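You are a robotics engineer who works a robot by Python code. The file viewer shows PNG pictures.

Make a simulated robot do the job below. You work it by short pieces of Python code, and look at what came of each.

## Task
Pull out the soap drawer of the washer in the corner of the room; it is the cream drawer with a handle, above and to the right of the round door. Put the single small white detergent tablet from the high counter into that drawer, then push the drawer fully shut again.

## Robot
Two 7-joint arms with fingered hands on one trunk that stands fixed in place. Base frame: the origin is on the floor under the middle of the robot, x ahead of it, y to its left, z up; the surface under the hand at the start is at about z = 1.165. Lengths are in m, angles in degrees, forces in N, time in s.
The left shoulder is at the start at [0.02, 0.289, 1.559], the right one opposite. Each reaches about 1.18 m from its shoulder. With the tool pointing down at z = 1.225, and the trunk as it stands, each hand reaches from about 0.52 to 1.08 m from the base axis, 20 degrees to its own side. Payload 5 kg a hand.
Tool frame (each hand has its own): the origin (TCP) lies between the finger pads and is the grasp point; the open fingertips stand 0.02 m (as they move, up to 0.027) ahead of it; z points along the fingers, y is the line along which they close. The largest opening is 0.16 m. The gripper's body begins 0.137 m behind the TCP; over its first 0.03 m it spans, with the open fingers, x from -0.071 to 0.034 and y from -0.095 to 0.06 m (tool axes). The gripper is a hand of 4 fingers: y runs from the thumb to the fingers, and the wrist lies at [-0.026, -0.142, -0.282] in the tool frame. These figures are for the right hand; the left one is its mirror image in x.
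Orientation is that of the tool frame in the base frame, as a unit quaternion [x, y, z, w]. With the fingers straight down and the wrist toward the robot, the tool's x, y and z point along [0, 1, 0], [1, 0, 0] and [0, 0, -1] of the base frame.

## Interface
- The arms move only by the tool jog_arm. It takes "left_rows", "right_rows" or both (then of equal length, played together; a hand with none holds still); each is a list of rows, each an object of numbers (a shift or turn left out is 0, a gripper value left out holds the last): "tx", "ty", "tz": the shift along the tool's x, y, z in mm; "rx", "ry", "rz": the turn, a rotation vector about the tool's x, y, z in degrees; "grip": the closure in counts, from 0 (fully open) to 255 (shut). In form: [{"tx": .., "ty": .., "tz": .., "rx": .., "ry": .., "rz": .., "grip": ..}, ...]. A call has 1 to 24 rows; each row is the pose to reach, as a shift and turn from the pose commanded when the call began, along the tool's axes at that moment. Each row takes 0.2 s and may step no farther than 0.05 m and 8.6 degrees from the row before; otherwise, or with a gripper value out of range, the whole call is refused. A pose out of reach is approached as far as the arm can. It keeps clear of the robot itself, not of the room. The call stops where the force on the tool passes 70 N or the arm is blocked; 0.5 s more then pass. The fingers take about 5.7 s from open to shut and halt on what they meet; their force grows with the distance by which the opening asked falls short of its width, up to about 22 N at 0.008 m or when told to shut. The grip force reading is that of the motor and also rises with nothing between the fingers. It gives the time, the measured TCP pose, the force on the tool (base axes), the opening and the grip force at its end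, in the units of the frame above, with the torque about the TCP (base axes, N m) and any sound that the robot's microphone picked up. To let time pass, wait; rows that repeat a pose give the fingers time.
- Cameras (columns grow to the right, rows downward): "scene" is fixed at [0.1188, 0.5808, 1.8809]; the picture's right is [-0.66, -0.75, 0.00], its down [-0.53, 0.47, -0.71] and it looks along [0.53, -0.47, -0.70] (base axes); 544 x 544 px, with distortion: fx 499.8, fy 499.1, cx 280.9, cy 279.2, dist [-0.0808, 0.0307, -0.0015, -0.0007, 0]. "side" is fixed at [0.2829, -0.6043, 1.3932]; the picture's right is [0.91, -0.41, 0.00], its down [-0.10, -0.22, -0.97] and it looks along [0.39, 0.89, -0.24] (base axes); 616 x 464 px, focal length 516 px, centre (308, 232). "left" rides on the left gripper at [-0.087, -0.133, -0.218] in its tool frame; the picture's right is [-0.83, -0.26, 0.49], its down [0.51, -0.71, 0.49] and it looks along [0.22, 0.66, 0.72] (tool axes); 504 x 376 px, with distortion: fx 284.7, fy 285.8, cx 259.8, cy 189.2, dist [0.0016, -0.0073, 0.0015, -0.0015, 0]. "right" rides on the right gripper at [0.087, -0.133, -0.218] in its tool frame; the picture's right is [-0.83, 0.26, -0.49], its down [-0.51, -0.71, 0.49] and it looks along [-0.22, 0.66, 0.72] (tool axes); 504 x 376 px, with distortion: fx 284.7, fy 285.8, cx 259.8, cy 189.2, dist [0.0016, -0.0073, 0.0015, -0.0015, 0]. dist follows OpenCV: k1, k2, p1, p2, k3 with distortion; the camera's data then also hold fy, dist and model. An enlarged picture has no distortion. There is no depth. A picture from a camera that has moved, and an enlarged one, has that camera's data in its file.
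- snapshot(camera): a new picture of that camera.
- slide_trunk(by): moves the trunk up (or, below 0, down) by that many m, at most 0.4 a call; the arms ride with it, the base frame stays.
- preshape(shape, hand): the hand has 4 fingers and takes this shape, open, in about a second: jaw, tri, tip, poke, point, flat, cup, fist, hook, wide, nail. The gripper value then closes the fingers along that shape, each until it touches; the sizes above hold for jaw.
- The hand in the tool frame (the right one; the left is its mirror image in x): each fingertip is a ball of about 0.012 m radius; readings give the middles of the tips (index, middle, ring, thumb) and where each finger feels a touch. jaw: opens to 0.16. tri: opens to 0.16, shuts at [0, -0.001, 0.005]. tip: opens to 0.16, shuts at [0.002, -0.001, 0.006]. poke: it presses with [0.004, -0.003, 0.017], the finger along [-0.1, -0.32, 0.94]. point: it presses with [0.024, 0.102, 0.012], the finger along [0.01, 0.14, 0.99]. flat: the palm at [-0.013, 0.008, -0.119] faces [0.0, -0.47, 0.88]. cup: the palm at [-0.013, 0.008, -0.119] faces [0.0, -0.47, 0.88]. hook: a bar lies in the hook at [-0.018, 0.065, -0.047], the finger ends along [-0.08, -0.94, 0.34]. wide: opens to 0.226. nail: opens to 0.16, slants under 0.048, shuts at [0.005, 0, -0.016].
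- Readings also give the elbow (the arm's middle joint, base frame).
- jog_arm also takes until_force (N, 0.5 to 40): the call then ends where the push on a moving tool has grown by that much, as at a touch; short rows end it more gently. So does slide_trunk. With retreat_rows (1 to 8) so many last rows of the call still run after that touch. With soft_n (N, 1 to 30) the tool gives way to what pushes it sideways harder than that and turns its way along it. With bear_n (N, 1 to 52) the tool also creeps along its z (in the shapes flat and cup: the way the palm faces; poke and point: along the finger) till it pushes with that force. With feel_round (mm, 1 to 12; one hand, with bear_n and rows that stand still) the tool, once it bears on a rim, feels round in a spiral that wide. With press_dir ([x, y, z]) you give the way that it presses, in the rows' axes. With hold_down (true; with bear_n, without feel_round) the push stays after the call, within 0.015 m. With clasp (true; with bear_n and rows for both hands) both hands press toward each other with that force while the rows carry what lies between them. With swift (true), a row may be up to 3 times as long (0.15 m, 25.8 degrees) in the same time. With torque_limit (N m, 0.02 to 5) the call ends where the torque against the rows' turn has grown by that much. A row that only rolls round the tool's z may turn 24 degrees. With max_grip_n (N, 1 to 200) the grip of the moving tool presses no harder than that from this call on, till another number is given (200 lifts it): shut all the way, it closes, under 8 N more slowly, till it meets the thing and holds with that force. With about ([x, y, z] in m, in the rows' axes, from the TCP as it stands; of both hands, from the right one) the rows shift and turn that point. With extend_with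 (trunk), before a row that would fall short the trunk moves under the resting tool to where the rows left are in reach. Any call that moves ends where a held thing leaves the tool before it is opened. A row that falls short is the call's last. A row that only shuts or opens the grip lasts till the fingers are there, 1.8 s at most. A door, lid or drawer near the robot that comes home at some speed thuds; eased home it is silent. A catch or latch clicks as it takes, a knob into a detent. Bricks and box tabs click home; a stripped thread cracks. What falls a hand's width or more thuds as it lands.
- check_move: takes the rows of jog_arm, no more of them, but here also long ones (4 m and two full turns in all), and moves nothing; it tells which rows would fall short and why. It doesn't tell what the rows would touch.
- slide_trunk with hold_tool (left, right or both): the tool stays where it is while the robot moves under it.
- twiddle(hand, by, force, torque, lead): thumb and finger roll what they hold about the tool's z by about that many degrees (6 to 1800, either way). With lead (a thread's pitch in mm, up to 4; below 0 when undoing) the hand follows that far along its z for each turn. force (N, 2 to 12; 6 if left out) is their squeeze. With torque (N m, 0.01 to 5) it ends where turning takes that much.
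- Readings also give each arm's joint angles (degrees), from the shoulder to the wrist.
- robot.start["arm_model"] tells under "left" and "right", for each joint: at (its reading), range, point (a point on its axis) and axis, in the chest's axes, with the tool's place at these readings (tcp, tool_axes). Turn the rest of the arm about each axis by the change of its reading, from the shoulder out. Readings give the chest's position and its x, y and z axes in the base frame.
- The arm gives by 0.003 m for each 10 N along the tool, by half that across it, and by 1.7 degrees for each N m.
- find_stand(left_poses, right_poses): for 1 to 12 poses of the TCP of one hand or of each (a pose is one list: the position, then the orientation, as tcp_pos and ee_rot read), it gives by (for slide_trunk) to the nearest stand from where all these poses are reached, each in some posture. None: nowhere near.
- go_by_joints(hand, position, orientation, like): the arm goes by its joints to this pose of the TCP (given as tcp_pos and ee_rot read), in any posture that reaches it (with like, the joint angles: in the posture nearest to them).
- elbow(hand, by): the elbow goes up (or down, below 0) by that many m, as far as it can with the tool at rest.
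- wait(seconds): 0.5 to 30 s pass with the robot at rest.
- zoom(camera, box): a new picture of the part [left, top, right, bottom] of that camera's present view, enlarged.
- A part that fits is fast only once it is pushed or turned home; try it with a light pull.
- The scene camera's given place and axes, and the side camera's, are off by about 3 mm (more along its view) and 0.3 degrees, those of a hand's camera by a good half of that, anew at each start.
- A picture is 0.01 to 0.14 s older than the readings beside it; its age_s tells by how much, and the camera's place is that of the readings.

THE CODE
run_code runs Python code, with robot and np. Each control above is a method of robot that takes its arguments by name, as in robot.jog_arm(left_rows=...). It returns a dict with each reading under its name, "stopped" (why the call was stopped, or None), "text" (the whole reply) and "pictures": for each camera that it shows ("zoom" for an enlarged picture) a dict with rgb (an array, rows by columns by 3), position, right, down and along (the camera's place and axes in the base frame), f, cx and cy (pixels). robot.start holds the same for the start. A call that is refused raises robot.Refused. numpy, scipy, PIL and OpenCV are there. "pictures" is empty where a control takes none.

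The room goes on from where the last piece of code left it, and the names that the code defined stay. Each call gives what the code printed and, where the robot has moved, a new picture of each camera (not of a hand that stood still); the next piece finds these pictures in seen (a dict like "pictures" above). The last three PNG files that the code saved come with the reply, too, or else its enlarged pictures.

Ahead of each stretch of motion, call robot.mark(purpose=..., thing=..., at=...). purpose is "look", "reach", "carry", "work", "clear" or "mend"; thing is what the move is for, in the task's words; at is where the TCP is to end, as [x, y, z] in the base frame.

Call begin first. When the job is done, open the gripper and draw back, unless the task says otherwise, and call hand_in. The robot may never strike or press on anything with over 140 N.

Request:
begin()

```text
The code runs in /workdir/runs/start0.
t: 0.0
left_tcp_pos: [0.6344, 0.575, 1.3579]
left_ee_rot: [0.707, 0.707, 0.0, 0.0]
left_contact_force: [-0.5, 0.0, 0.0]
left_wrist_torque: [0.0, -0.01, 0.01]
left_gripper_width: 0.1597
left_finger_force: 0.1
left_shape: jaw
left_fingertips: [[-0.0116, 0.0917, 0.0046], [0.0195, 0.0911, 0.0059], [0.0484, 0.0938, 0.0001], [0.0001, -0.0932, 0.0033]]
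left_joint angles: [140.9, -1.4, -46.5, 108.5, -90.8, 45.1, 78.6]
left_elbow: [0.3197, 0.3019, 1.8927]
right_tcp_pos: [0.8496, -0.0713, 1.4361]
right_ee_rot: [0.707, 0.707, 0.0, -0.001]
right_contact_force: [0.2, -0.1, 0.1]
right_wrist_torque: [-0.05, -0.01, 0.01]
right_gripper_width: 0.1595
right_finger_force: 0.0
right_shape: jaw
right_fingertips: [[0.011, 0.0915, 0.0057], [-0.0194, 0.0925, 0.0062], [-0.0481, 0.0932, -0.0004], [-0.0002, -0.0931, 0.0036]]
right_joint angles: [141.0, -10.0, 12.1, 76.6, -19.9, -28.4, 30.3]
right_elbow: [0.3227, -0.2023, 1.878]
trunk travel left (down, up): [-0.56, 0.13]
chest position: [0.0129, 0.0044, 1.5571]
chest axes: [[1.0, 0.0, -0.0082], [0.0, 1.0, -0.0025], [0.0082, 0.0025, 1.0]]
at 0 s; pictures: scene, right, left, side
```

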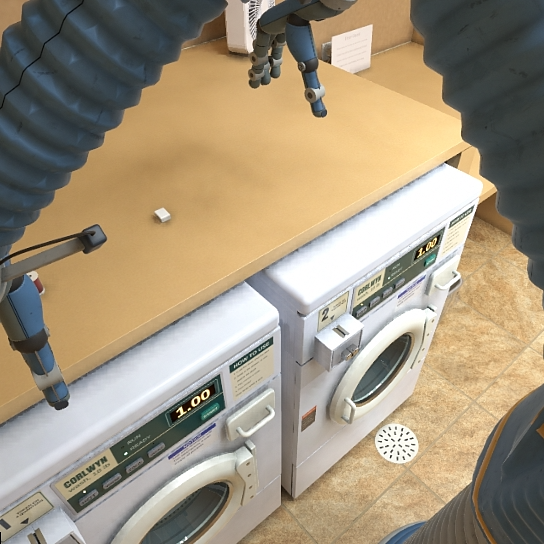

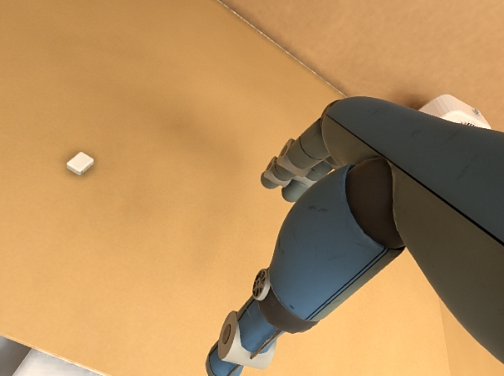

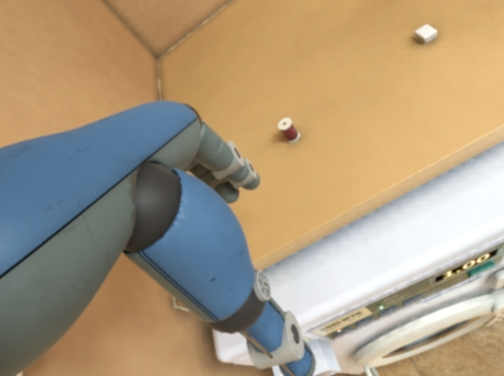

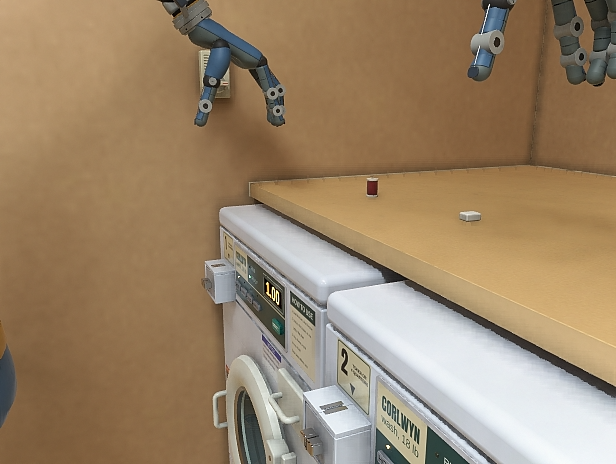

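```python
import numpy as np, cv2, json
from PIL import Image
print(robot.start.keys())
print(json.dumps(robot.start["arm_model"],default=str))
for k,v in robot.start['pictures'].items():
    print(k,{a:(b if a!='rgb' else b.shape) for a,b in v.items()})
def save(p,name):
    Image.fromarray(p['rgb']).save(name)
z1=robot.zoom(camera='scene',box=[200,360,310,470])['pictures']['zoom']; save(z1,'z1.png')
z2=robot.zoom(camera='side',box=[240,340,350,450])['pictures']['zoom']; save(z2,'z2.png')
z3=robot.zoom(camera='scene',box=[350,0,544,330])['pictures']['zoom']; save(z3,'z3.png')
for z in (z1,z2,z3): print({a:(b if a!='rgb' else b.shape) for a,b in z.items()})
```

```text
dict_keys(['stopped', 'text', 't', 'left_tcp_pos', 'left_ee_rot', 'left_contact_force', 'left_wrist_torque', 'left_gripper_width', 'left_finger_force', 'left_shape', 'left_fingertips', 'left_joint angles', 'left_elbow', 'right_tcp_pos', 'right_ee_rot', 'right_contact_force', 'right_wrist_torque', 'right_gripper_width', 'right_finger_force', 'right_shape', 'right_fingertips', 'right_joint angles', 'right_elbow', 'trunk travel left (down, up)', 'chest position', 'chest axes', 'pictures', 'arm_model'])
{"left": {"at": [140.89, -1.44, -46.5, 108.48, -90.76, 45.12, 78.6], "range": [[-66.0, 170.0], [-23.0, 147.0], [-147.0, 147.0], [2.0, 144.0], [-164.0, 164.0], [-115.0, 115.0], [-172.0, 172.0]], "point": [[0.0072, 0.2044, 0.0015], [0.0072, 0.2852, 0.0017], [0.0909, 0.2816, 0.1065], [0.3053, 0.2983, 0.3366], [0.3745, 0.3975, 0.2731], [0.4652, 0.5932, 0.0935], [0.499, 0.5934, 0.0501]], "axis": [[0.0, -1.0, -0.0025], [-0.7811, -0.0016, 0.6244], [-0.6242, 0.0271, -0.7808], [-0.5558, 0.687, 0.4681], [-0.323, -0.6973, 0.6399], [-0.7733, -0.1953, -0.6032], [-0.6145, -0.0033, 0.7889]], "slides": [false, false, false, false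, false, false, false], "tcp": [0.6121, 0.568, -0.1862], "tool_axes": [[-0.0001, 1.0, 0.0041], [0.9999, 0.0, 0.016], [0.016, 0.0041, -0.9999]]}, "right": {"at": [140.98, -9.98, 12.06, 76.63, -19.93, -28.37, 30.27], "range": [[-66.0, 170.0], [-23.0, 147.0], [-147.0, 147.0], [2.0, 144.0], [-164.0, 164.0], [-115.0, 115.0], [-172.0, 172.0]], "point": [[0.0072, -0.2121, 0.0005], [0.0072, -0.2929, 0.0003], [0.0895, -0.2699, 0.1037], [0.3074, -0.2091, 0.3228], [0.4363, -0.1731, 0.2956], [0.6788, -0.1054, 0.1716], [0.7126, -0.1052, 0.1281]], "axis": [[0.0, -1.0, -0.0025], [0.782, 0.0016, -0.6232], [0.6138, 0.1714, 0.7706], [-0.269, 0.9631, 0.0], [0.8641, 0.2413, -0.4418], [0.3979, -0.865, 0.3058], [0.6138, 0.0032, -0.7895]], "slides": [false, false, false, false, false, false, false], "tcp": [0.8255, -0.0778, -0.1081], "tool_axes": [[0.0, 1.0, 0.0041], [0.9999, -0.0001, 0.015], [0.015, 0.0041, -0.9999]]}}
scene {'position': array([0.1188, 0.5808, 1.8809]), 'right': array([-0.6622, -0.7493,  0.    ]), 'down': array([-0.5276,  0.4663, -0.7101]), 'along': array([ 0.5321, -0.4702, -0.7041]), 'f': 499.8, 'cx': 280.9, 'cy': 279.2, 'fy': 499.1, 'dist': array([-0.0808,  0.0307, -0.0015, -0.0007,  0.    ]), 'model': 'radial', 'age_s': 0.038, 'rgb': (544, 544, 3)}
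right {'position': array([0.7157, 0.0187, 1.6536]), 'right': array([ 0.2592, -0.8337,  0.4877]), 'down': array([-0.71  , -0.5068, -0.4889]), 'along': array([ 0.6548, -0.2194, -0.7233]), 'f': 284.7, 'cx': 259.8, 'cy': 189.2, 'fy': 285.8, 'dist': array([ 0.0016, -0.0073,  0.0015, -0.0015,  0.    ]), 'model': 'radial', 'age_s': 0.036, 'rgb': (376, 504, 3)}
left {'position': array([0.5028, 0.4867, 1.5763]), 'right': array([-0.2603, -0.8341, -0.4865]), 'down': array([-0.7091,  0.507 , -0.4901]), 'along': array([ 0.6553,  0.2174, -0.7233]), 'f': 284.7, 'cx': 259.8, 'cy': 189.2, 'fy': 285.8, 'dist': array([ 0.0016, -0.0073,  0.0015, -0.0015,  0.    ]), 'model': 'radial', 'age_s': 0.044, 'rgb': (376, 504, 3)}
side {'position': array([ 0.2829, -0.6043,  1.3932]), 'right': array([ 0.914 , -0.4058,  0.    ]), 'down': array([-0.0982, -0.2211, -0.9703]), 'along': array([ 0.3938,  0.8868, -0.2419]), 'f': 516.1, 'cx': 308.0, 'cy': 232.0, 'age_s': 0.027, 'rgb': (464, 616, 3)}
{'position': array([0.1188, 0.5808, 1.8809]), 'right': array([-0.6622, -0.7493,  0.    ]), 'down': array([-0.5276,  0.4663, -0.7101]), 'along': array([ 0.5321, -0.4702, -0.7041]), 'f': 2410.6, 'cx': 398.5, 'cy': -391.6, 'age_s': 0.038, 'rgb': (544, 544, 3)}
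{'position': array([ 0.2829, -0.6043,  1.3932]), 'right': array([ 0.914 , -0.4058,  0.    ]), 'down': array([-0.0982, -0.2211, -0.9703]), 'along': array([ 0.3938,  0.8868, -0.2419]), 'f': 2177.2, 'cx': 362.8, 'cy': -455.6, 'age_s': 0.027, 'rgb': (464, 616, 3)}
{'position': array([0.1188, 0.5808, 1.8809]), 'right': array([-0.6622, -0.7493,  0.    ]), 'down': array([-0.5276,  0.4663, -0.7101]), 'along': array([ 0.5321, -0.4702, -0.7041]), 'f': 793.8, 'cx': 80.0, 'cy': 460.8, 'age_s': 0.038, 'rgb': (544, 544, 3)}
at 0 s; pictures: z1.png, z2.png, z3.png
```

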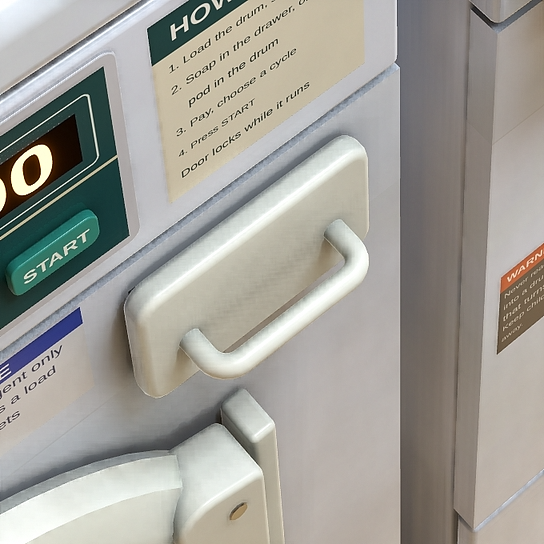

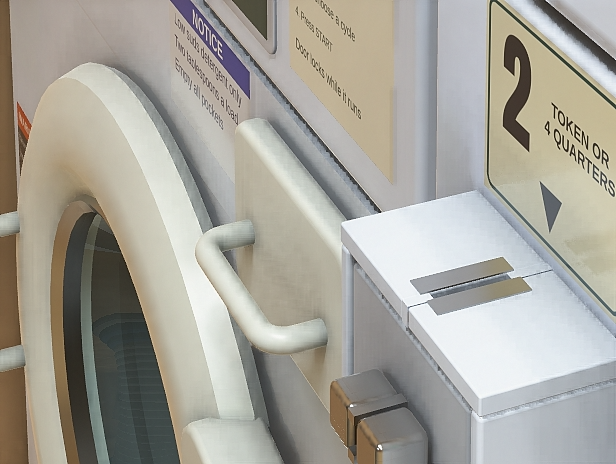

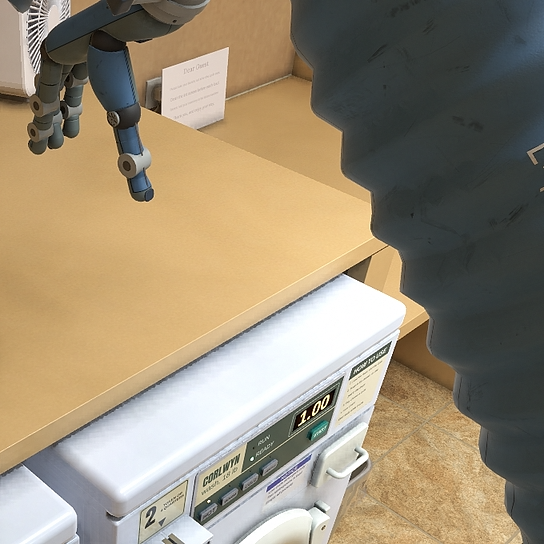

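```python
def ray(p,u,v):
    fx=p['f']; fy=p.get('fy',fx)
    if 'dist' in p and p['dist'] is not None:
        K=np.array([[fx,0,p['cx']],[0,fy,p['cy']],[0,0,1.]])
        x,y=cv2.undistortPoints(np.array([[[u,v]]],float),K,np.array(p['dist'],float))[0,0]
    else:
        x=(u-p['cx'])/fx; y=(v-p['cy'])/fy
    d=np.array(p['right'])*x+np.array(p['down'])*y+np.array(p['along'])
    return np.array(p['position'],float), d/np.linalg.norm(d)
def tri(*rs):
    A=np.zeros((3,3)); b=np.zeros(3)
    for o,d in rs:
        M=np.eye(3)-np.outer(d,d); A+=M; b+=M@o
    X=np.linalg.solve(A,b)
    return X,[round(float(np.linalg.norm((np.eye(3)-np.outer(d,d))@(X-o))),4) for o,d in rs]
def onplane(r,ax,val):
    o,d=r; return o+d*(val-o[ax])/d[ax]
def proj(p,X):
    X=np.array(X,float)-p['position']
    c=np.array([X@p['right'],X@p['down'],X@p['along']])
    fx=p['f']; fy=p.get('fy',fx)
    K=np.array([[fx,0,p['cx']],[0,fy,p['cy']],[0,0,1.]])
    return cv2.projectPoints(c.reshape(1,1,3),np.zeros(3),np.zeros(3),K,np.array(p.get('dist',np.zeros(5)),float))[0].ravel()
np.set_printoptions(precision=4,suppress=True)
P=robot.start['pictures']
print('tablet',tri(ray(P['scene'],163,213),ray(P['side'],470,214),ray(P['left'],426,32),ray(P['right'],80,161)))
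print('spool top',tri(ray(P['side'],372,179),ray(P['left'],285,124)))
print('corner',tri(ray(P['side'],531,165),ray(P['left'],159,57)))
print('post L',tri(ray(z1,191,341),ray(z2,250,233)))
print('post R',tri(ray(z1,334,231),ray(z2,322,333)))
print('bend L',tri(ray(z1,226,367),ray(z2,207,246)))
print('bend R',tri(ray(z1,357,266),ray(z2,268,339)))
print('low corner',onplane(ray(P['scene'],411,42),2,0.9))
z4=robot.zoom(camera='scene',box=[318,15,388,85])['pictures']['zoom']; save(z4,'z4.png')
z5=robot.zoom(camera='scene',box=[133,185,193,245])['pictures']['zoom']; save(z5,'z5.png')
z6=robot.zoom(camera='side',box=[430,186,510,246])['pictures']['zoom']; save(z6,'z6.png')
```

```text
tablet (array([0.9846, 0.1843, 1.1822]), [0.0088, 0.0029, 0.0052, 0.0051])
spool top (array([0.9485, 0.5021, 1.2096]), [0.0005, 0.0005])
corner (array([1.8404, 0.8326, 1.1706]), [0.0028, 0.0028])
post L (array([0.6143, 0.2756, 0.817 ]), [0.0003, 0.0003])
post R (array([0.6141, 0.1858, 0.8176]), [0.0002, 0.0002])
bend L (array([0.5915, 0.2718, 0.8183]), [0.0009, 0.0009])
bend R (array([0.5906, 0.1904, 0.8186]), [0.0009, 0.0009])
low corner [ 1.7866 -1.8609  0.9   ]
at 0 s; pictures: z4.png, z5.png, z6.png
```

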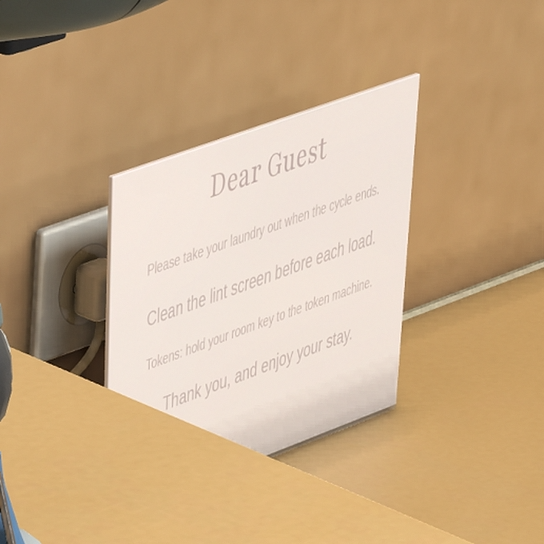

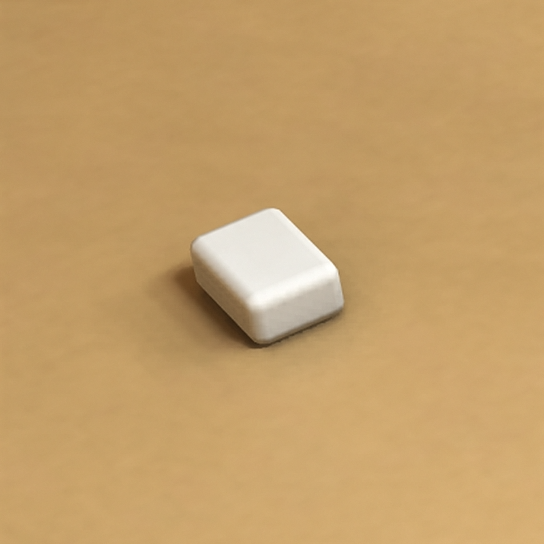

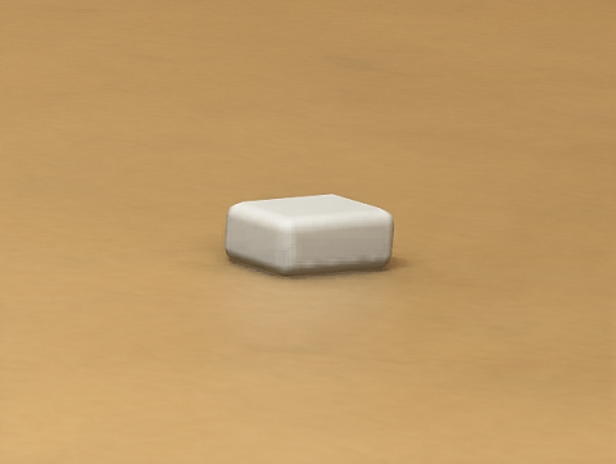

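```python
z7=robot.zoom(camera='right',box=[40,131,120,191])['pictures']['zoom']; save(z7,'z7.png')
z8=robot.zoom(camera='left',box=[386,3,466,63])['pictures']['zoom']; save(z8,'z8.png')
z9=robot.zoom(camera='side',box=[170,160,570,461])['pictures']['zoom']; save(z9,'z9.png')
for z in (z5,z6,z7,z8,z9): print({a:(b if a!='rgb' else b.shape) for a,b in z.items() if a in('f','cx','cy','rgb')})
```

```text
{'f': 4458.0, 'cx': 1330.0, 'cy': 848.9, 'rgb': (544, 544, 3)}
{'f': 3974.3, 'cx': -939.4, 'cy': 355.2, 'rgb': (464, 616, 3)}
{'f': 1788.0, 'cx': 1379.5, 'cy': 365.9, 'rgb': (376, 504, 3)}
{'f': 1744.5, 'cx': -775.5, 'cy': 1150.0, 'rgb': (376, 504, 3)}
{'f': 794.9, 'cx': 212.5, 'cy': 111.1, 'rgb': (464, 616, 3)}
at 0 s; pictures: z7.png, z8.png, z9.png
```

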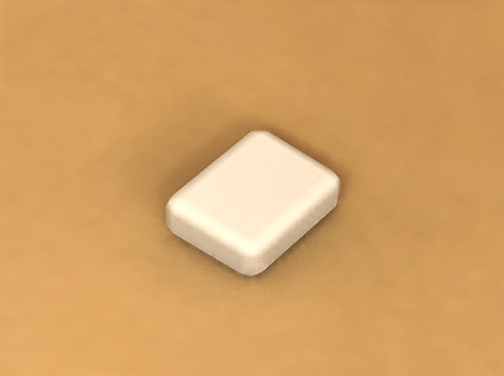

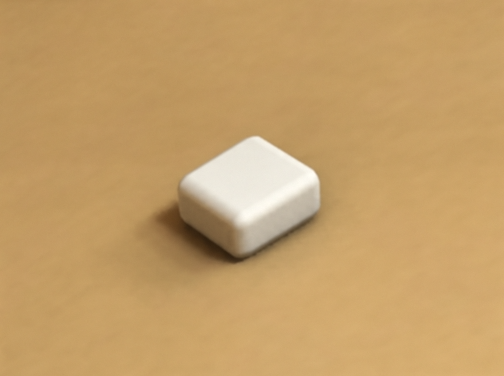

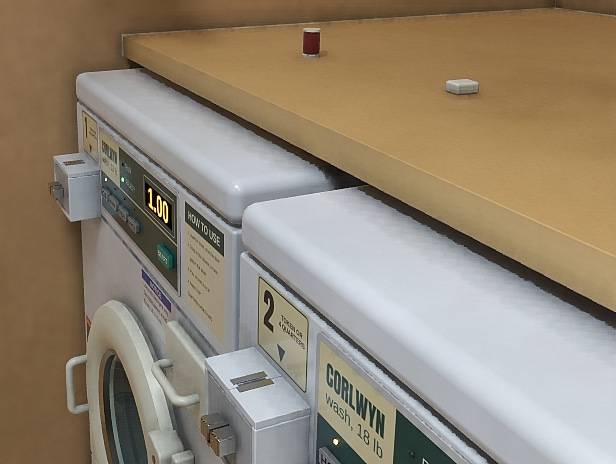

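```python
print('tab top centre',tri(ray(z5,265,256),ray(z6,310,207),ray(z7,254,191),ray(z8,249,178)))
for nm,z,cs in [('scene',z5,[(188,243),(273,204),(342,270),(255,309)]),('right',z7,[(163,207),(258,126),(344,178),(252,260)]),('left',z8,[(176,183),(256,133),(323,174),(241,226)])]:
    q=np.array([onplane(ray(z,*c),2,1.180) for c in cs])
    print(nm,q.mean(0),[ (round(np.linalg.norm(q[(i+1)%4]-q[i]),4), round(np.degrees(np.arctan2(*(q[(i+1)%4]-q[i])[1::-1])),1)) for i in range(4)])
print('pairs',tri(ray(z7,254,191),ray(z8,249,178)),tri(ray(z5,265,256),ray(z6,310,207)),tri(ray(z7,254,191),ray(z6,310,207)))
# height
print(onplane(ray(z6,288,277),1,0.168),onplane(ray(z6,288,217),1,0.168))
# drawer plate
print('plate TL',tri(ray(z1,132,302),ray(z2,240,124)))
for c in [(135,300),(150,400),(366,143),(368,235)]: print(onplane(ray(z1,*c),0,0.614))
print('counter front-left top', onplane(ray(z9,125,36),2,1.165), onplane(ray(z9,600,240),2,1.165), onplane(ray(P['scene'],0,403),2,1.165), onplane(ray(P['scene'],462,141),2,1.165))
print('START',tri(ray(z1,55,255),ray(z9,165,256)))
print('howto BL',tri(ray(z1,170,206),ray(z2,292,66)))
print('coin box 2 top',tri(ray(P['scene'],315,336),ray(z2,342,223)),tri(ray(P['scene'],332,351),ray(z2,480,398)))
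print('hinge',tri(ray(z1,222,404),ray(z9,173,457)))
print('washer top corner',tri(ray(P['scene'],277,313),ray(z9,238,188)))
```

```text
tab top centre (array([0.9848, 0.1847, 1.1835]), [0.0069, 0.0021, 0.0038, 0.0046])
scene [0.9931 0.1749 1.18  ] [(np.float64(0.0255), np.float64(-90.3)), (np.float64(0.0361), np.float64(177.1)), (np.float64(0.0254), np.float64(88.2)), (np.float64(0.0354), np.float64(-2.9))]
right [0.9862 0.1894 1.18  ] [(np.float64(0.0352), np.float64(-2.1)), (np.float64(0.0255), np.float64(-92.8)), (np.float64(0.0354), np.float64(177.0)), (np.float64(0.025), np.float64(86.8))]
left [0.9861 0.1882 1.18  ] [(np.float64(0.0256), np.float64(-92.5)), (np.float64(0.034), np.float64(176.8)), (np.float64(0.0254), np.float64(89.0)), (np.float64(0.0347), np.float64(-2.9))]
pairs (array([0.9849, 0.189 , 1.1815]), [0.0004, 0.0004]) (array([0.9836, 0.1791, 1.1848]), [0.0022, 0.0022]) (array([0.9876, 0.1885, 1.1806]), [0.002, 0.002])
[0.9666 0.168  1.1685] [0.9652 0.168  1.1842]
plate TL (array([0.6218, 0.2982, 0.8643]), [0.004, 0.004])
[0.614  0.3026 0.8888]
[0.614  0.3027 0.7942]
[0.614  0.1642 0.8747]
[0.614  0.164  0.7898]
counter front-left top [0.7424 0.8423 1.165 ] [ 0.7536 -0.231   1.165 ] [0.749  0.6469 1.165 ] [ 0.7381 -0.6636  1.165 ]
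START (array([0.6276, 0.3309, 0.9432]), [0.0004, 0.0004])
howto BL (array([0.6331, 0.2665, 0.9055]), [0.0, 0.0])
coin box 2 top (array([0.5851, 0.0473, 0.9728]), [0.0239, 0.0239]) (array([0.5925, 0.0002, 0.9078]), [0.005, 0.005])
hinge (array([0.6178, 0.2525, 0.6964]), [0.0129, 0.0129])
washer top corner (array([0.6393, 0.1323, 1.1024]), [0.0012, 0.0012])
at 0 s; pictures: none, as the robot has not moved
```

```python
from scipy.spatial.transform import Rotation as Rot, Slerp
from scipy.optimize import least_squares
AM=robot.start['arm_model']
S=robot.start
chest_p=np.array(S['chest position']); chest_R=np.array(S['chest axes']).T
def fk(hand,q,dz=0):
    m=AM[hand]; R=np.eye(3); t=np.zeros(3); pts=[]
    for i in range(7):
        p=np.array(m['point'][i]); a=np.array(m['axis'][i]); a=a/np.linalg.norm(a)
        pts.append(R@p+t)
        Ri=Rot.from_rotvec(a*np.radians(q[i]-m['at'][i])).as_matrix()
        t=R@(p-Ri@p)+t; R=R@Ri
    tcp=R@np.array(m['tcp'])+t; Rt=R@np.array(m['tool_axes']).T
    o=chest_p+[0,0,dz]
    return chest_R@tcp+o, chest_R@Rt, np.array([chest_R@p+o for p in pts])
for h in('left','right'):
    print(fk(h,AM[h]['at']))
def ik(hand,p,R,q0,dz=0,w=0.0003):
    rg=np.array(AM[hand]['range']); q0=np.array(q0,float)
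    def f(q):
        a,b,_=fk(hand,q,dz)
        return np.r_[(a-p)*10,Rot.from_matrix(b@R.T).as_rotvec()*3,(q-q0)*w]
    r=least_squares(f,np.clip(q0,rg[:,0]+1.1,rg[:,1]-1.1),bounds=(rg[:,0]+1,rg[:,1]-1))
    return r.x,np.linalg.norm(r.fun[:6])
def RZ(a): return Rot.from_euler('z',a,degrees=True).as_matrix()
def RY(a): return Rot.from_euler('y',a,degrees=True).as_matrix()
def RX(a): return Rot.from_euler('x',a,degrees=True).as_matrix()
def frame(y,z):
    y=np.array(y,float);z=np.array(z,float); z/=np.linalg.norm(z); y-=z*(y@z); y/=np.linalg.norm(y)
    return np.c_[np.cross(y,z),y,z]
def row(p0,R0,p,R,grip=None):
    t=R0.T@(np.array(p)-p0)*1000; r=np.degrees(Rot.from_matrix(R0.T@R).as_rotvec())
    d=dict(tx=float(t[0]),ty=float(t[1]),tz=float(t[2]),rx=float(r[0]),ry=float(r[1]),rz=float(r[2]))
    if grip is not None: d['grip']=float(grip)
    return d
def pose(r,h): return np.array(r[h+'_tcp_pos']),Rot.from_quat(r[h+'_ee_rot']).as_matrix()
H=np.array([0.59,0.231,0.818])
for h,sg in(('right',1),('left',-1)):
    p0,R0=pose(S,h)
    for nm,yv,tilt in(('thumbtop',-1,0),('fingtop',1,25)):
        for yaw in (0,30):
            R=RY(tilt)@RZ(sg*yaw)@frame([0,0,yv],[1,0,0])
            rows=[row(p0,R0,[0.5,p0[1],1.3],R0),row(p0,R0,H-[0.08,0,0],R),row(p0,R0,H,R),row(p0,R0,H-[0.15,0,0],R)]
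            try:
                c=robot.check_move(**{h+'_rows':rows}); print(h,nm,yaw,c['text'])
            except Exception as e: print(h,nm,yaw,'ERR',e)
```

```text
(array([0.6235, 0.5719, 1.3645]), array([[-0.0001,  1.    ,  0.0078],
       [ 1.    ,  0.    ,  0.0016],
       [ 0.0016,  0.0078, -1.    ]]), array([[0.0201, 0.2088, 1.558 ],
       [0.0201, 0.2896, 1.558 ],
       [0.1047, 0.2863, 1.6622],
       [0.321 , 0.3035, 1.8905],
       [0.3896, 0.4026, 1.8261],
       [0.4789, 0.5978, 1.6453],
       [0.5123, 0.5979, 1.6016]]))
(array([ 0.8375, -0.0737,  1.4424]), array([[ 0.    ,  1.    ,  0.0068],
       [ 1.    , -0.0001,  0.0016],
       [ 0.0016,  0.0068, -1.    ]]), array([[ 0.0201, -0.2077,  1.5581],
       [ 0.0201, -0.2885,  1.5581],
       [ 0.1033, -0.2652,  1.6607],
       [ 0.3229, -0.2039,  1.8779],
       [ 0.4516, -0.168 ,  1.8496],
       [ 0.6931, -0.1006,  1.7234],
       [ 0.7266, -0.1005,  1.6796]]))
right thumbtop 0 right hand would fall short: row 2, 3, 4 (row 2: the arm would meet the robot's body; short by 0.055 m and 17.0 degrees; the last pose is in reach with the trunk moved by -0.25 m; with extend_with the robot looks for a place from which the rows are in reach)
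right fingertips at the last pose, as now bent (base frame): [[0.443, 0.218, 0.727], [0.444, 0.248, 0.726], [0.438, 0.277, 0.725], [0.441, 0.229, 0.911]]
right thumbtop 30 every row is in reach
right fingertips at the last pose, as now bent (base frame): [[0.448, 0.222, 0.727], [0.434, 0.249, 0.726], [0.414, 0.271, 0.725], [0.441, 0.231, 0.911]]
right fingtop 0 right hand would fall short: row 2, 3, 4 (row 2: the arm would meet the robot's body; short by 0.127 m and 15.0 degrees; the last pose is in reach with the trunk moved by -0.25 m; with extend_with the robot looks for a place from which the rows are in reach)
right fingertips at the last pose, as now bent (base frame): [[0.481, 0.24, 0.898], [0.482, 0.21, 0.899], [0.477, 0.181, 0.902], [0.402, 0.229, 0.732]]
right fingtop 30 right hand would fall short: row 2, 3, 4 (row 2: the arm would meet the robot's body; short by 0.092 m and 11.0 degrees; the last pose is in reach with the trunk moved by -0.1 m; with extend_with the robot looks for a place from which the rows are in reach)
right fingertips at the last pose, as now bent (base frame): [[0.475, 0.241, 0.901], [0.49, 0.216, 0.895], [0.499, 0.188, 0.892], [0.401, 0.231, 0.733]]
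left thumbtop 0 every row is in reach
left fingertips at the last pose, as now bent (base frame): [[0.444, 0.24, 0.728], [0.445, 0.21, 0.727], [0.439, 0.181, 0.726], [0.442, 0.229, 0.912]]
left thumbtop 30 every row is in reach
left fingertips at the last pose, as now bent (base frame): [[0.449, 0.236, 0.728], [0.435, 0.21, 0.727], [0.415, 0.188, 0.726], [0.441, 0.228, 0.912]]
left fingtop 0 every row is in reach
left fingertips at the last pose, as now bent (base frame): [[0.482, 0.218, 0.9], [0.483, 0.248, 0.9], [0.478, 0.277, 0.904], [0.402, 0.229, 0.734]]
left fingtop 30 every row is in reach
left fingertips at the last pose, as now bent (base frame): [[0.476, 0.217, 0.902], [0.491, 0.243, 0.897], [0.5, 0.271, 0.894], [0.402, 0.228, 0.734]]
at 0 s; pictures: scene, side
```

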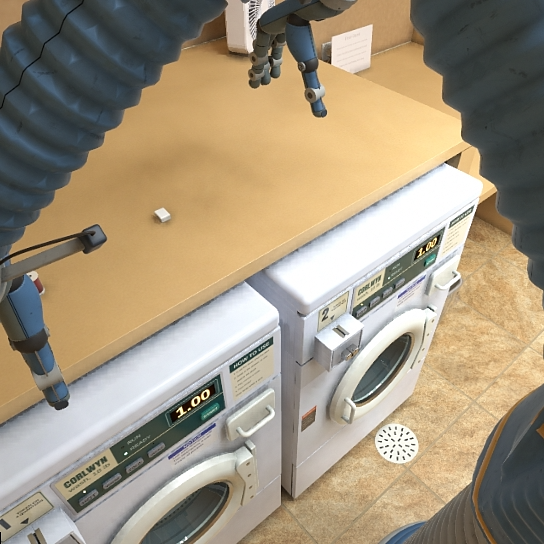

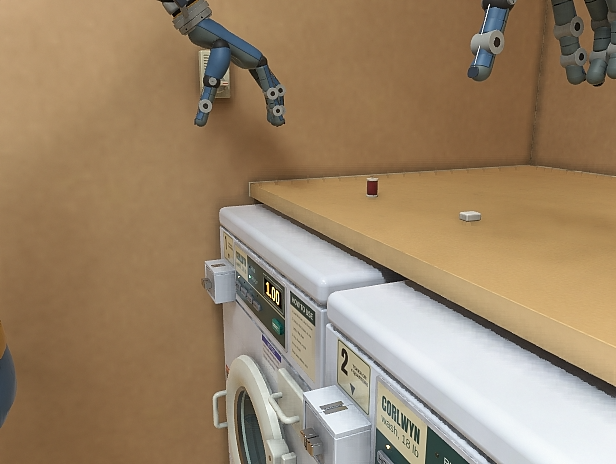

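```python
from scipy.interpolate import CubicSpline, PchipInterpolator
def bez(pts,s):
    pts=[np.array(p,float) for p in pts]
    while len(pts)>1: pts=[(1-s)*a+s*b for a,b in zip(pts[:-1],pts[1:])]
    return pts[0]
def ease(n,a=0.2):
    t=np.linspace(0,1,1001); v=np.minimum(1,np.minimum(t/a+0.15,(1-t)/a+0.15)); s=np.cumsum(v); s=(s-s[0])/(s[-1]-s[0])
    return np.interp(np.arange(1,n+1)/n,t,s)
def path(ctrl,Ra,Rb,n,r0=0,r1=1,a=0.2):
    ss=np.linspace(0,1,400); pp=np.array([bez(ctrl,s) for s in ss]); L=np.r_[0,np.cumsum(np.linalg.norm(np.diff(pp,axis=0),axis=1))]
    rv=Rot.from_matrix(Ra.T@Rb).as_rotvec(); out=[]
    for s in ease(n,a):
        p=np.array([np.interp(s*L[-1],L,pp[:,k]) for k in range(3)])
        u=np.clip((s-r0)/(r1-r0),0,1)
        out.append((p,Ra@Rot.from_rotvec(rv*u).as_matrix()))
    return out
def steps(p0,R0,pl):
    ps=[(p0,R0)]+list(pl)
    return max(np.linalg.norm(b[0]-a[0]) for a,b in zip(ps[:-1],ps[1:])),max(np.degrees(Rot.from_matrix(a[1].T@b[1]).magnitude()) for a,b in zip(ps[:-1],ps[1:]))
p0,R0=pose(S,'right')
Rh=RZ(30)@frame([0,0,-1],[1,0,0])
print(np.degrees(Rot.from_matrix(R0.T@Rh).as_rotvec()),np.degrees(Rot.from_matrix(R0.T@Rh).magnitude()))
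pre=H-Rh[:,2]*0.07
pl=path([p0,[0.50,0.0,1.42],[0.47,0.14,1.15],[0.46,0.16,0.83],pre],R0,Rh,24,0,0.97,a=0.15)
print(steps(p0,R0,pl))
q=np.array(AM['right']['at'])
for p,R in pl:
    q,e=ik('right',p,R,q); pts=fk('right',q)[2]
    print(p.round(3),q.round(0),round(e,3),'elb',pts[3].round(2),'wr',pts[5].round(2),'cam',(p+R@[0.087,-0.133,-0.218]).round(2))
c=robot.check_move(right_rows=[row(p0,R0,p,R) for p,R in pl]); print(c['text'],c.keys())
for yaw in (15,20,25,30,35):
  for d in (0.15,0.2):
    R=RZ(yaw)@frame([0,0,-1],[1,0,0])
    c=robot.check_move(right_rows=[row(p0,R0,p,R_) for p,R_ in pl[1:-4:2]]+[row(p0,R0,H,R),row(p0,R0,H-[d,0,0],R)]); print(yaw,d,c['text'].split('\n')[0])
za=robot.zoom(camera='scene',box=[290,290,390,390])['pictures']['zoom']; save(za,'za.png')
zb=robot.zoom(camera='scene',box=[160,400,300,540])['pictures']['zoom']; save(zb,'zb.png')
zc=robot.zoom(camera='side',box=[200,344,360,464])['pictures']['zoom']; save(zc,'zc.png')
```

```text
[ 29.4732 110.4221 110.3078] 158.83803635028067
(np.float64(0.04097596533578227), np.float64(7.652266882990342))
[ 0.838 -0.069  1.435] [140. -10.  12.  76. -19. -29.  32.] 0.0 elb [ 0.33 -0.2   1.87] wr [ 0.7  -0.1   1.72] cam [0.71 0.02 1.66]
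[ 0.815 -0.064  1.433] [143. -10.  12.  81. -17. -27.  35.] 0.0 elb [ 0.31 -0.2   1.89] wr [ 0.68 -0.1   1.72] cam [0.69 0.02 1.66]
[ 0.782 -0.055  1.429] [146. -10.  12.  88. -14. -24.  40.] 0.0 elb [ 0.29 -0.2   1.9 ] wr [ 0.65 -0.11  1.71] cam [0.67 0.01 1.66]
[ 0.743 -0.044  1.42 ] [150. -11.  13.  95. -10. -20.  45.] 0.0 elb [ 0.27 -0.2   1.92] wr [ 0.61 -0.11  1.7 ] cam [0.64 0.01 1.66]
[ 0.706 -0.032  1.407] [153. -11.  14. 102.  -6. -16.  50.] 0.0 elb [ 0.25 -0.19  1.93] wr [ 0.57 -0.11  1.68] cam [0.62 0.01 1.66]
[ 0.671 -0.018  1.391] [155. -11.  15. 109.  -2. -11.  54.] 0.0 elb [ 0.24 -0.19  1.94] wr [ 0.54 -0.11  1.66] cam [0.59 0.01 1.65]
[ 0.639 -0.004  1.37 ] [155. -12.  17. 115.   2.  -6.  59.] 0.0 elb [ 0.23 -0.19  1.94] wr [ 0.5  -0.11  1.64] cam [0.57 0.01 1.63]
[0.61  0.011 1.346] [155. -12.  19. 120.   7.   1.  63.] 0.0 elb [ 0.24 -0.19  1.94] wr [ 0.47 -0.1   1.61] cam [0.55 0.   1.61]
[0.584 0.026 1.318] [152. -12.  22. 125.  11.   8.  67.] 0.0 elb [ 0.25 -0.19  1.93] wr [ 0.44 -0.1   1.57] cam [ 0.53 -0.    1.58]
[0.562 0.041 1.287] [148. -11.  24. 128.  14.  16.  71.] 0.0 elb [ 0.28 -0.19  1.91] wr [ 0.41 -0.09  1.53] cam [ 0.51 -0.    1.55]
[0.543 0.056 1.253] [142. -11.  27. 131.  16.  25.  76.] 0.0 elb [ 0.31 -0.19  1.88] wr [ 0.39 -0.09  1.49] cam [ 0.49 -0.01  1.51]
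[0.528 0.07  1.218] [135. -11.  29. 131.  17.  34.  81.] 0.0 elb [ 0.35 -0.19  1.84] wr [ 0.36 -0.08  1.44] cam [ 0.47 -0.01  1.47]
[0.515 0.084 1.182] [126. -11.  30. 131.  17.  43.  86.] 0.0 elb [ 0.39 -0.19  1.79] wr [ 0.34 -0.07  1.4 ] cam [ 0.46 -0.02  1.43]
[0.505 0.097 1.144] [117. -11.  31. 129.  16.  51.  91.] 0.0 elb [ 0.42 -0.19  1.73] wr [ 0.32 -0.06  1.35] cam [ 0.44 -0.02  1.38]
[0.497 0.109 1.106] [109. -11.  31. 126.  14.  58.  96.] 0.0 elb [ 0.44 -0.19  1.67] wr [ 0.3  -0.05  1.3 ] cam [ 0.43 -0.02  1.33]
[0.491 0.121 1.067] [100. -11.  31. 122.  11.  63. 100.] 0.0 elb [ 0.45 -0.19  1.6 ] wr [ 0.29 -0.04  1.25] cam [ 0.42 -0.03  1.28]
[0.487 0.132 1.028] [ 92. -11.  31. 117.   8.  67. 105.] 0.0 elb [ 0.46 -0.19  1.54] wr [ 0.28 -0.02  1.21] cam [ 0.4  -0.03  1.23]
[0.485 0.142 0.988] [ 84. -11.  31. 111.   5.  69. 110.] 0.0 elb [ 0.45 -0.19  1.48] wr [ 0.26 -0.01  1.16] cam [ 0.39 -0.03  1.18]
[0.486 0.153 0.949] [ 76. -10.  31. 104.   2.  70. 114.] 0.0 elb [ 0.44 -0.19  1.43] wr [0.25 0.01 1.11] cam [ 0.38 -0.02  1.12]
[0.489 0.162 0.909] [ 69. -11.  32.  96.  -1.  69. 120.] 0.0 elb [ 0.42 -0.19  1.38] wr [0.25 0.03 1.06] cam [ 0.37 -0.02  1.07]
[0.496 0.173 0.87 ] [ 62. -11.  33.  87.  -4.  67. 125.] 0.0 elb [ 0.39 -0.19  1.33] wr [0.25 0.04 1.02] cam [ 0.36 -0.01  1.02]
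[0.507 0.182 0.839] [ 57. -12.  34.  78.  -6.  65. 130.] 0.0 elb [ 0.37 -0.18  1.3 ] wr [0.25 0.06 0.98] cam [ 0.36 -0.    0.97]
[0.52  0.191 0.822] [ 55. -13.  34.  72.  -7.  62. 131.] 0.0 elb [ 0.36 -0.17  1.29] wr [0.26 0.07 0.96] cam [0.37 0.01 0.96]
[0.529 0.196 0.818] [ 54. -13.  34.  70.  -7.  60. 131.] 0.0 elb [ 0.35 -0.17  1.28] wr [0.27 0.08 0.96] cam [0.38 0.01 0.95]
every row is in reach
right fingertips at the last pose, as now bent (base frame): [[0.538, 0.187, 0.727], [0.523, 0.214, 0.726], [0.504, 0.236, 0.725], [0.53, 0.196, 0.911]] dict_keys(['stopped', 'text', 'every row is in reach', 'right fingertips at the last pose, as now bent (base frame)', 'pictures'])
15 0.15 right hand would fall short: row 11, 12 (row 11: the arm would meet the robot's body; short by 0.006 m and 1.0 degrees; the last pose is in reach with the trunk moved by -0.05 m; with extend_with the robot looks for a place from which the rows are in reach)
15 0.2 right hand would fall short: row 11, 12 (row 11: the arm would meet the robot's body; short by 0.006 m and 1.0 degrees; the last pose is in reach with the trunk moved by -0.05 m; with extend_with the robot looks for a place from which the rows are in reach)
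20 0.15 every row is in reach
20 0.2 right hand would fall short: row 12 (row 12: the arm would meet the robot's body; short by 0.028 m and 0.0 degrees; another posture of the arm reaches the last pose; with extend_with the robot looks for a place from which the rows are in reach)
25 0.15 every row is in reach
25 0.2 every row is in reach
30 0.15 every row is in reach
30 0.2 every row is in reach
35 0.15 every row is in reach
35 0.2 every row is in reach
at 0 s; pictures: scene, side, za.png, zb.png, zc.png
```

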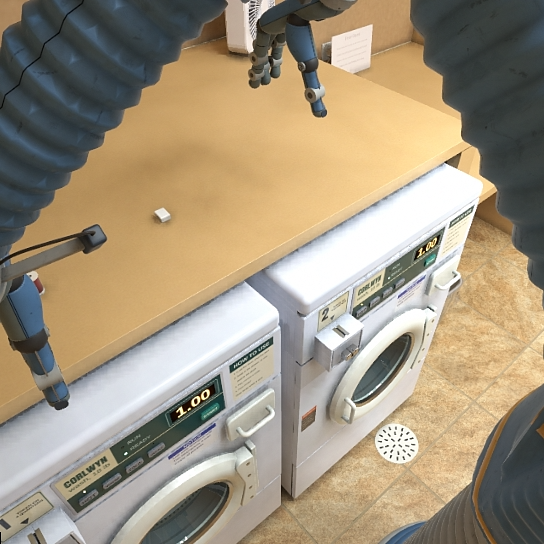

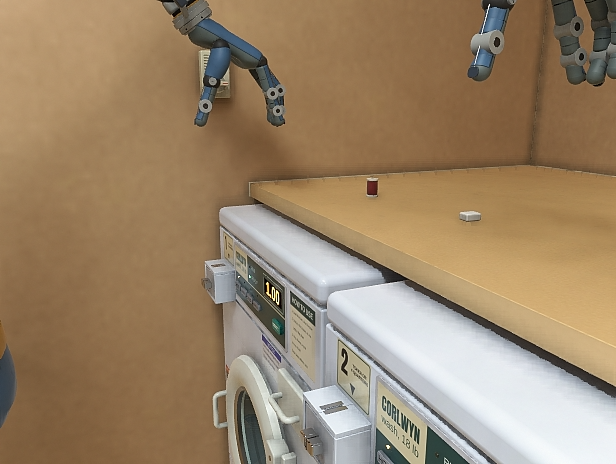

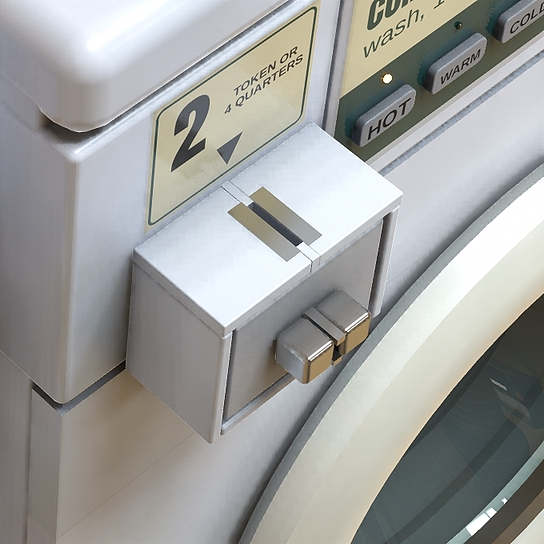

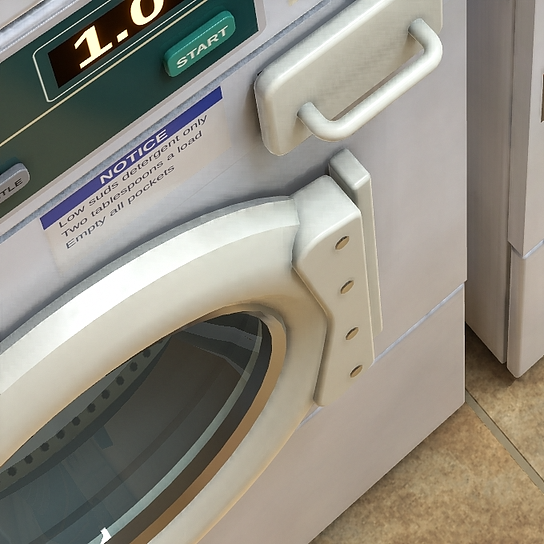

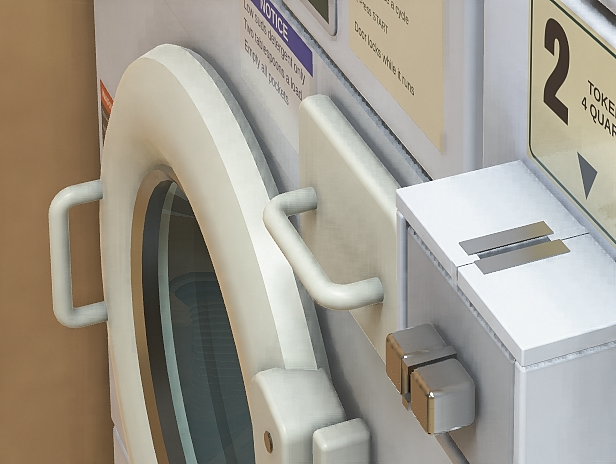

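```python
print('coin FL',tri(ray(za,224,328),ray(zc,397,191)),'FR',tri(ray(za,403,194),ray(zc,522,350)),'BL',tri(ray(za,135,249),ray(zc,520,161)))
print('coin knob',tri(ray(za,306,360),ray(zc,388,337)))
print('hinge screw',tri(ray(zb,342,243),ray(zc,268,441)),'hinge top',tri(ray(zb,350,165),ray(zc,342,432)))
print('posts',tri(ray(zb,306,112),ray(zc,312,198)),tri(ray(zb,418,28),ray(zc,378,290)))
# bar axis from the two views: planes through the bar's centre line
def line2(pa,a1,a2,pb,b1,b2):
    oa,da=ray(pa,*a1); _,da2=ray(pa,*a2); na=np.cross(da,da2)
    ob,db=ray(pb,*b1); _,db2=ray(pb,*b2); nb=np.cross(db,db2)
    return [np.linalg.solve(np.array([na,nb,[0,1,0]]),[na@oa,nb@ob,y]) for y in(0.20,0.231,0.26)]
print(line2(z1,(250,357),(340,285),z2,(215,268),(250,320)))
box=np.array([[x,y,z] for x in(-0.08,0.039) for y in(-0.107,0.103) for z in(-0.206,0.017)])
Rh=RZ(27)@frame([0,0,-1],[1,0,0])
pre=H-Rh[:,2]*0.07
pl=path([p0,[0.48,0.0,1.42],[0.45,0.14,1.15],[0.46,0.165,0.83],pre],R0,Rh,24,0,0.97,a=0.15)
print(steps(p0,R0,pl))
for p,R in pl:
    c=p+box@R.T; i=c[:,0].argmax(); print(p.round(3),'maxx',c[i].round(3),'minz',c[c[:,2].argmin()].round(3))
```

```text
coin FL (array([0.5599, 0.0379, 0.9674]), [0.0001, 0.0001]) FR (array([ 0.5586, -0.0731,  0.9684]), [0.0001, 0.0001]) BL (array([0.6141, 0.0371, 0.9683]), [0.0004, 0.0004])
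coin knob (array([0.5412, 0.002 , 0.9307]), [0.0006, 0.0006])
hinge screw (array([0.5873, 0.2762, 0.6776]), [0.0008, 0.0008]) hinge top (array([0.6179, 0.2431, 0.6974]), [0.0015, 0.0015])
posts (array([0.6138, 0.2757, 0.8178]), [0.0002, 0.0002]) (array([0.613 , 0.1852, 0.8182]), [0.0004, 0.0004])
[array([0.5977, 0.2   , 0.7994]), array([0.5964, 0.231 , 0.8018]), array([0.5951, 0.26  , 0.8041])]
(np.float64(0.04159645915280578), np.float64(7.752918042631131))
[ 0.838 -0.069  1.435] maxx [ 0.943 -0.039  1.642] minz [ 0.938 -0.151  1.415]
[ 0.815 -0.064  1.434] maxx [ 0.924 -0.051  1.64 ] minz [ 0.91  -0.15   1.408]
[ 0.781 -0.056  1.429] maxx [ 0.894 -0.068  1.633] minz [ 0.869 -0.147  1.394]
[ 0.741 -0.045  1.421] maxx [ 0.857 -0.087  1.62 ] minz [ 0.82  -0.141  1.375]
[ 0.703 -0.034  1.409] maxx [ 0.818 -0.105  1.6  ] minz [ 0.771 -0.131  1.353]
[ 0.667 -0.02   1.394] maxx [ 0.778 -0.12   1.574] minz [ 0.724 -0.118  1.327]
[ 0.633 -0.006  1.374] maxx [ 0.742 -0.016  1.351] minz [ 0.68  -0.102  1.297]
[0.602 0.009 1.35 ] maxx [ 0.709 -0.009  1.323] minz [ 0.638 -0.083  1.263]
[0.575 0.024 1.323] maxx [ 0.679 -0.001  1.291] minz [ 0.601 -0.062  1.226]
[0.552 0.039 1.292] maxx [0.653 0.008 1.256] minz [ 0.567 -0.039  1.187]
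[0.532 0.055 1.259] maxx [0.629 0.018 1.217] minz [ 0.538 -0.015  1.147]
[0.516 0.069 1.223] maxx [0.608 0.028 1.176] minz [0.513 0.011 1.106]
[0.503 0.084 1.186] maxx [0.589 0.038 1.133] minz [0.492 0.037 1.064]
[0.493 0.097 1.148] maxx [0.574 0.049 1.088] minz [0.476 0.063 1.022]
[0.485 0.11  1.109] maxx [0.56  0.061 1.043] minz [0.463 0.09  0.981]
[0.48  0.122 1.07 ] maxx [0.549 0.073 0.997] minz [0.454 0.117 0.941]
[0.478 0.134 1.03 ] maxx [0.54  0.085 0.952] minz [0.448 0.143 0.902]
[0.477 0.145 0.99 ] maxx [0.533 0.098 0.906] minz [0.447 0.169 0.864]
[0.479 0.155 0.95 ] maxx [0.529 0.112 0.86 ] minz [0.449 0.194 0.828]
[0.484 0.165 0.91 ] maxx [0.528 0.127 0.815] minz [0.455 0.218 0.793]
[0.492 0.176 0.871] maxx [0.53  0.142 0.771] minz [0.466 0.242 0.76 ]
[0.504 0.186 0.839] maxx [0.538 0.157 0.737] minz [0.482 0.262 0.735]
[0.518 0.194 0.822] maxx [0.551 0.167 0.929] minz [0.298 0.172 0.719]
[0.528 0.199 0.818] maxx [0.56  0.172 0.925] minz [0.308 0.177 0.715]
at 0 s; pictures: none, as the robot has not moved
```

```python
cmd={'right':pose(S,'right'),'left':pose(S,'left')}
def show(r,hs=('left','right')):
    print('t',r.get('t'),'stopped',r['stopped'])
    for h in hs:
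        for k in r:
            if k.startswith(h): print(' ',k,r[k])
    for k in r:
        if not k.startswith(('left','right')) and k not in('text','pictures','t','stopped'): print(' ',k,r[k])
def go(h,pl,grip=None,**kw):
    p0,R0=cmd[h]
    gs=grip if isinstance(grip,(list,np.ndarray)) else [grip]*len(pl)
    r=robot.jog_arm(**{h+'_rows':[row(p0,R0,p,R,g) for (p,R),g in zip(pl,gs)]},**kw)
    cmd[h]=pl[-1] if r['stopped'] is None and not ('soft_n' in kw or 'bear_n' in kw) else pose(r,h)
    return r
robot.mark(purpose='reach',thing='handle of the soap drawer',at=[0.59,0.231,0.818])
r=robot.preshape(shape='tip',hand='right'); print(r['right_fingertips'])
r=go('right',pl,grip=list(np.minimum(185,np.arange(1,25)*9)))
show(r)
```

```text
[[0.0011, 0.0921, 0.0043], [-0.0161, -0.0044, -0.0671], [-0.0453, -0.0109, -0.0841], [-0.0002, -0.0931, 0.0036]]
t 7.0 stopped None
  left_tcp_pos [0.634, 0.5741, 1.3571]
  left_ee_rot [0.707, 0.707, -0.001, 0.0]
  left_contact_force [-0.1, 0.4, 0.7]
  left_wrist_torque [-0.02, -0.02, -0.01]
  left_gripper_width 0.1597
  left_finger_force 0.1
  left_shape jaw
  left_fingertips [[-0.0116, 0.0917, 0.0046], [0.0195, 0.0911, 0.0059], [0.0484, 0.0938, 0.0001], [0.0001, -0.0932, 0.0033]]
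  left_joint angles [140.7, -1.6, -46.4, 108.2, -91.1, 45.1, 79.2]
  left_elbow [0.3206, 0.3028, 1.8908]
  right_tcp_pos [0.5268, 0.197, 0.817]
  right_ee_rot [0.602, -0.371, 0.371, -0.602]
  right_contact_force [0.3, -0.2, 0.3]
  right_wrist_torque [-0.03, 0.04, -0.01]
  right_gripper_width 0.0434
  right_finger_force 0.1
  right_shape tip
  right_fingertips [[0.0005, 0.034, 0.0067], [-0.015, -0.006, -0.0746], [-0.0451, -0.0109, -0.0867], [-0.0005, -0.0361, 0.0048]]
  right_joint angles [52.2, -12.7, 37.6, 69.8, -6.2, 63.2, 128.7]
  right_elbow [0.3468, -0.1674, 1.2705]
  right joints allow a turn about the tool's z of [40.0, -10.0]
  trunk travel left (down, up) [-0.56, 0.13]
  chest position [0.0111, 0.0041, 1.5565]
  chest axes [[1.0, 0.0, -0.0064], [0.0, 1.0, -0.0035], [0.0064, 0.0035, 1.0]]
at 7 s; pictures: scene, right, side
```

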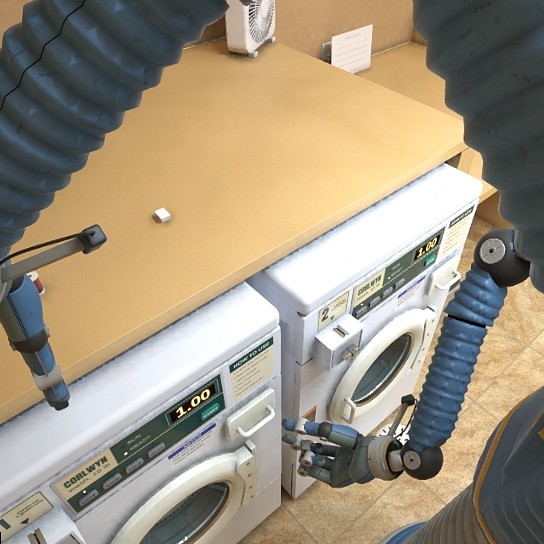

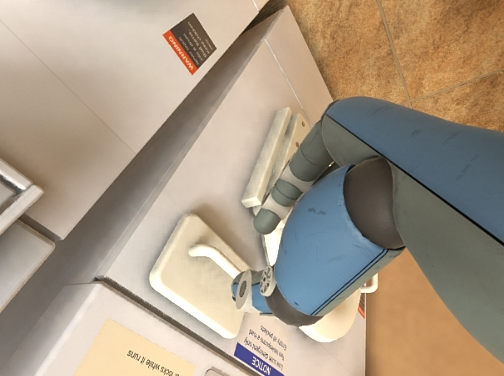

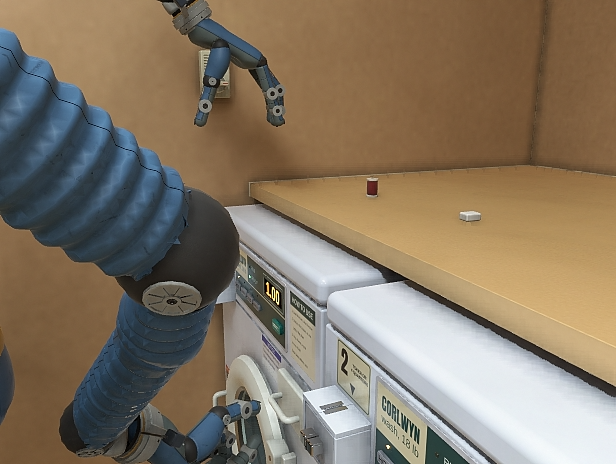

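```python
last=r
def tips(r,h):
    p,R=pose(r,h); return p+np.array(r[h+'_fingertips'])@R.T
def ov(z,name,pts=(),balls=(),lines=()):
    im=z['rgb'].copy()
    for X in pts:
        u=proj(z,X); cv2.drawMarker(im,(int(round(u[0])),int(round(u[1]))),(255,0,0),cv2.MARKER_CROSS,9,1)
    for X in balls:
        u=proj(z,X); d=(np.array(X)-z['position'])@z['along']; cv2.circle(im,(int(round(u[0])),int(round(u[1]))),int(round(z['f']*0.012/d)),(0,255,0),1)
    for A,B in lines:
        a=proj(z,A);b=proj(z,B); cv2.line(im,tuple(int(round(v)) for v in a),tuple(int(round(v)) for v in b),(255,0,255),1)
    Image.fromarray(im).save(name)
T=tips(r,'right')[[0,3]]
hp=[[0.614,0.2756,0.818],[0.614,0.1856,0.818],[0.588,0.2756,0.818],[0.588,0.1856,0.818]]
hl=[(hp[0],hp[2]),(hp[2],hp[3]),(hp[3],hp[1])]
a=robot.zoom(camera='right',box=[130,195,310,330])['pictures']['zoom']; ov(a,'a.png',hp,T,hl)
b=robot.zoom(camera='scene',box=[220,375,315,470])['pictures']['zoom']; ov(b,'b.png',hp,T,hl)
c=robot.zoom(camera='side',box=[215,380,325,463])['pictures']['zoom']; ov(c,'c.png',hp,T,hl)
```

```text
at 7 s; pictures: a.png, b.png, c.png
```

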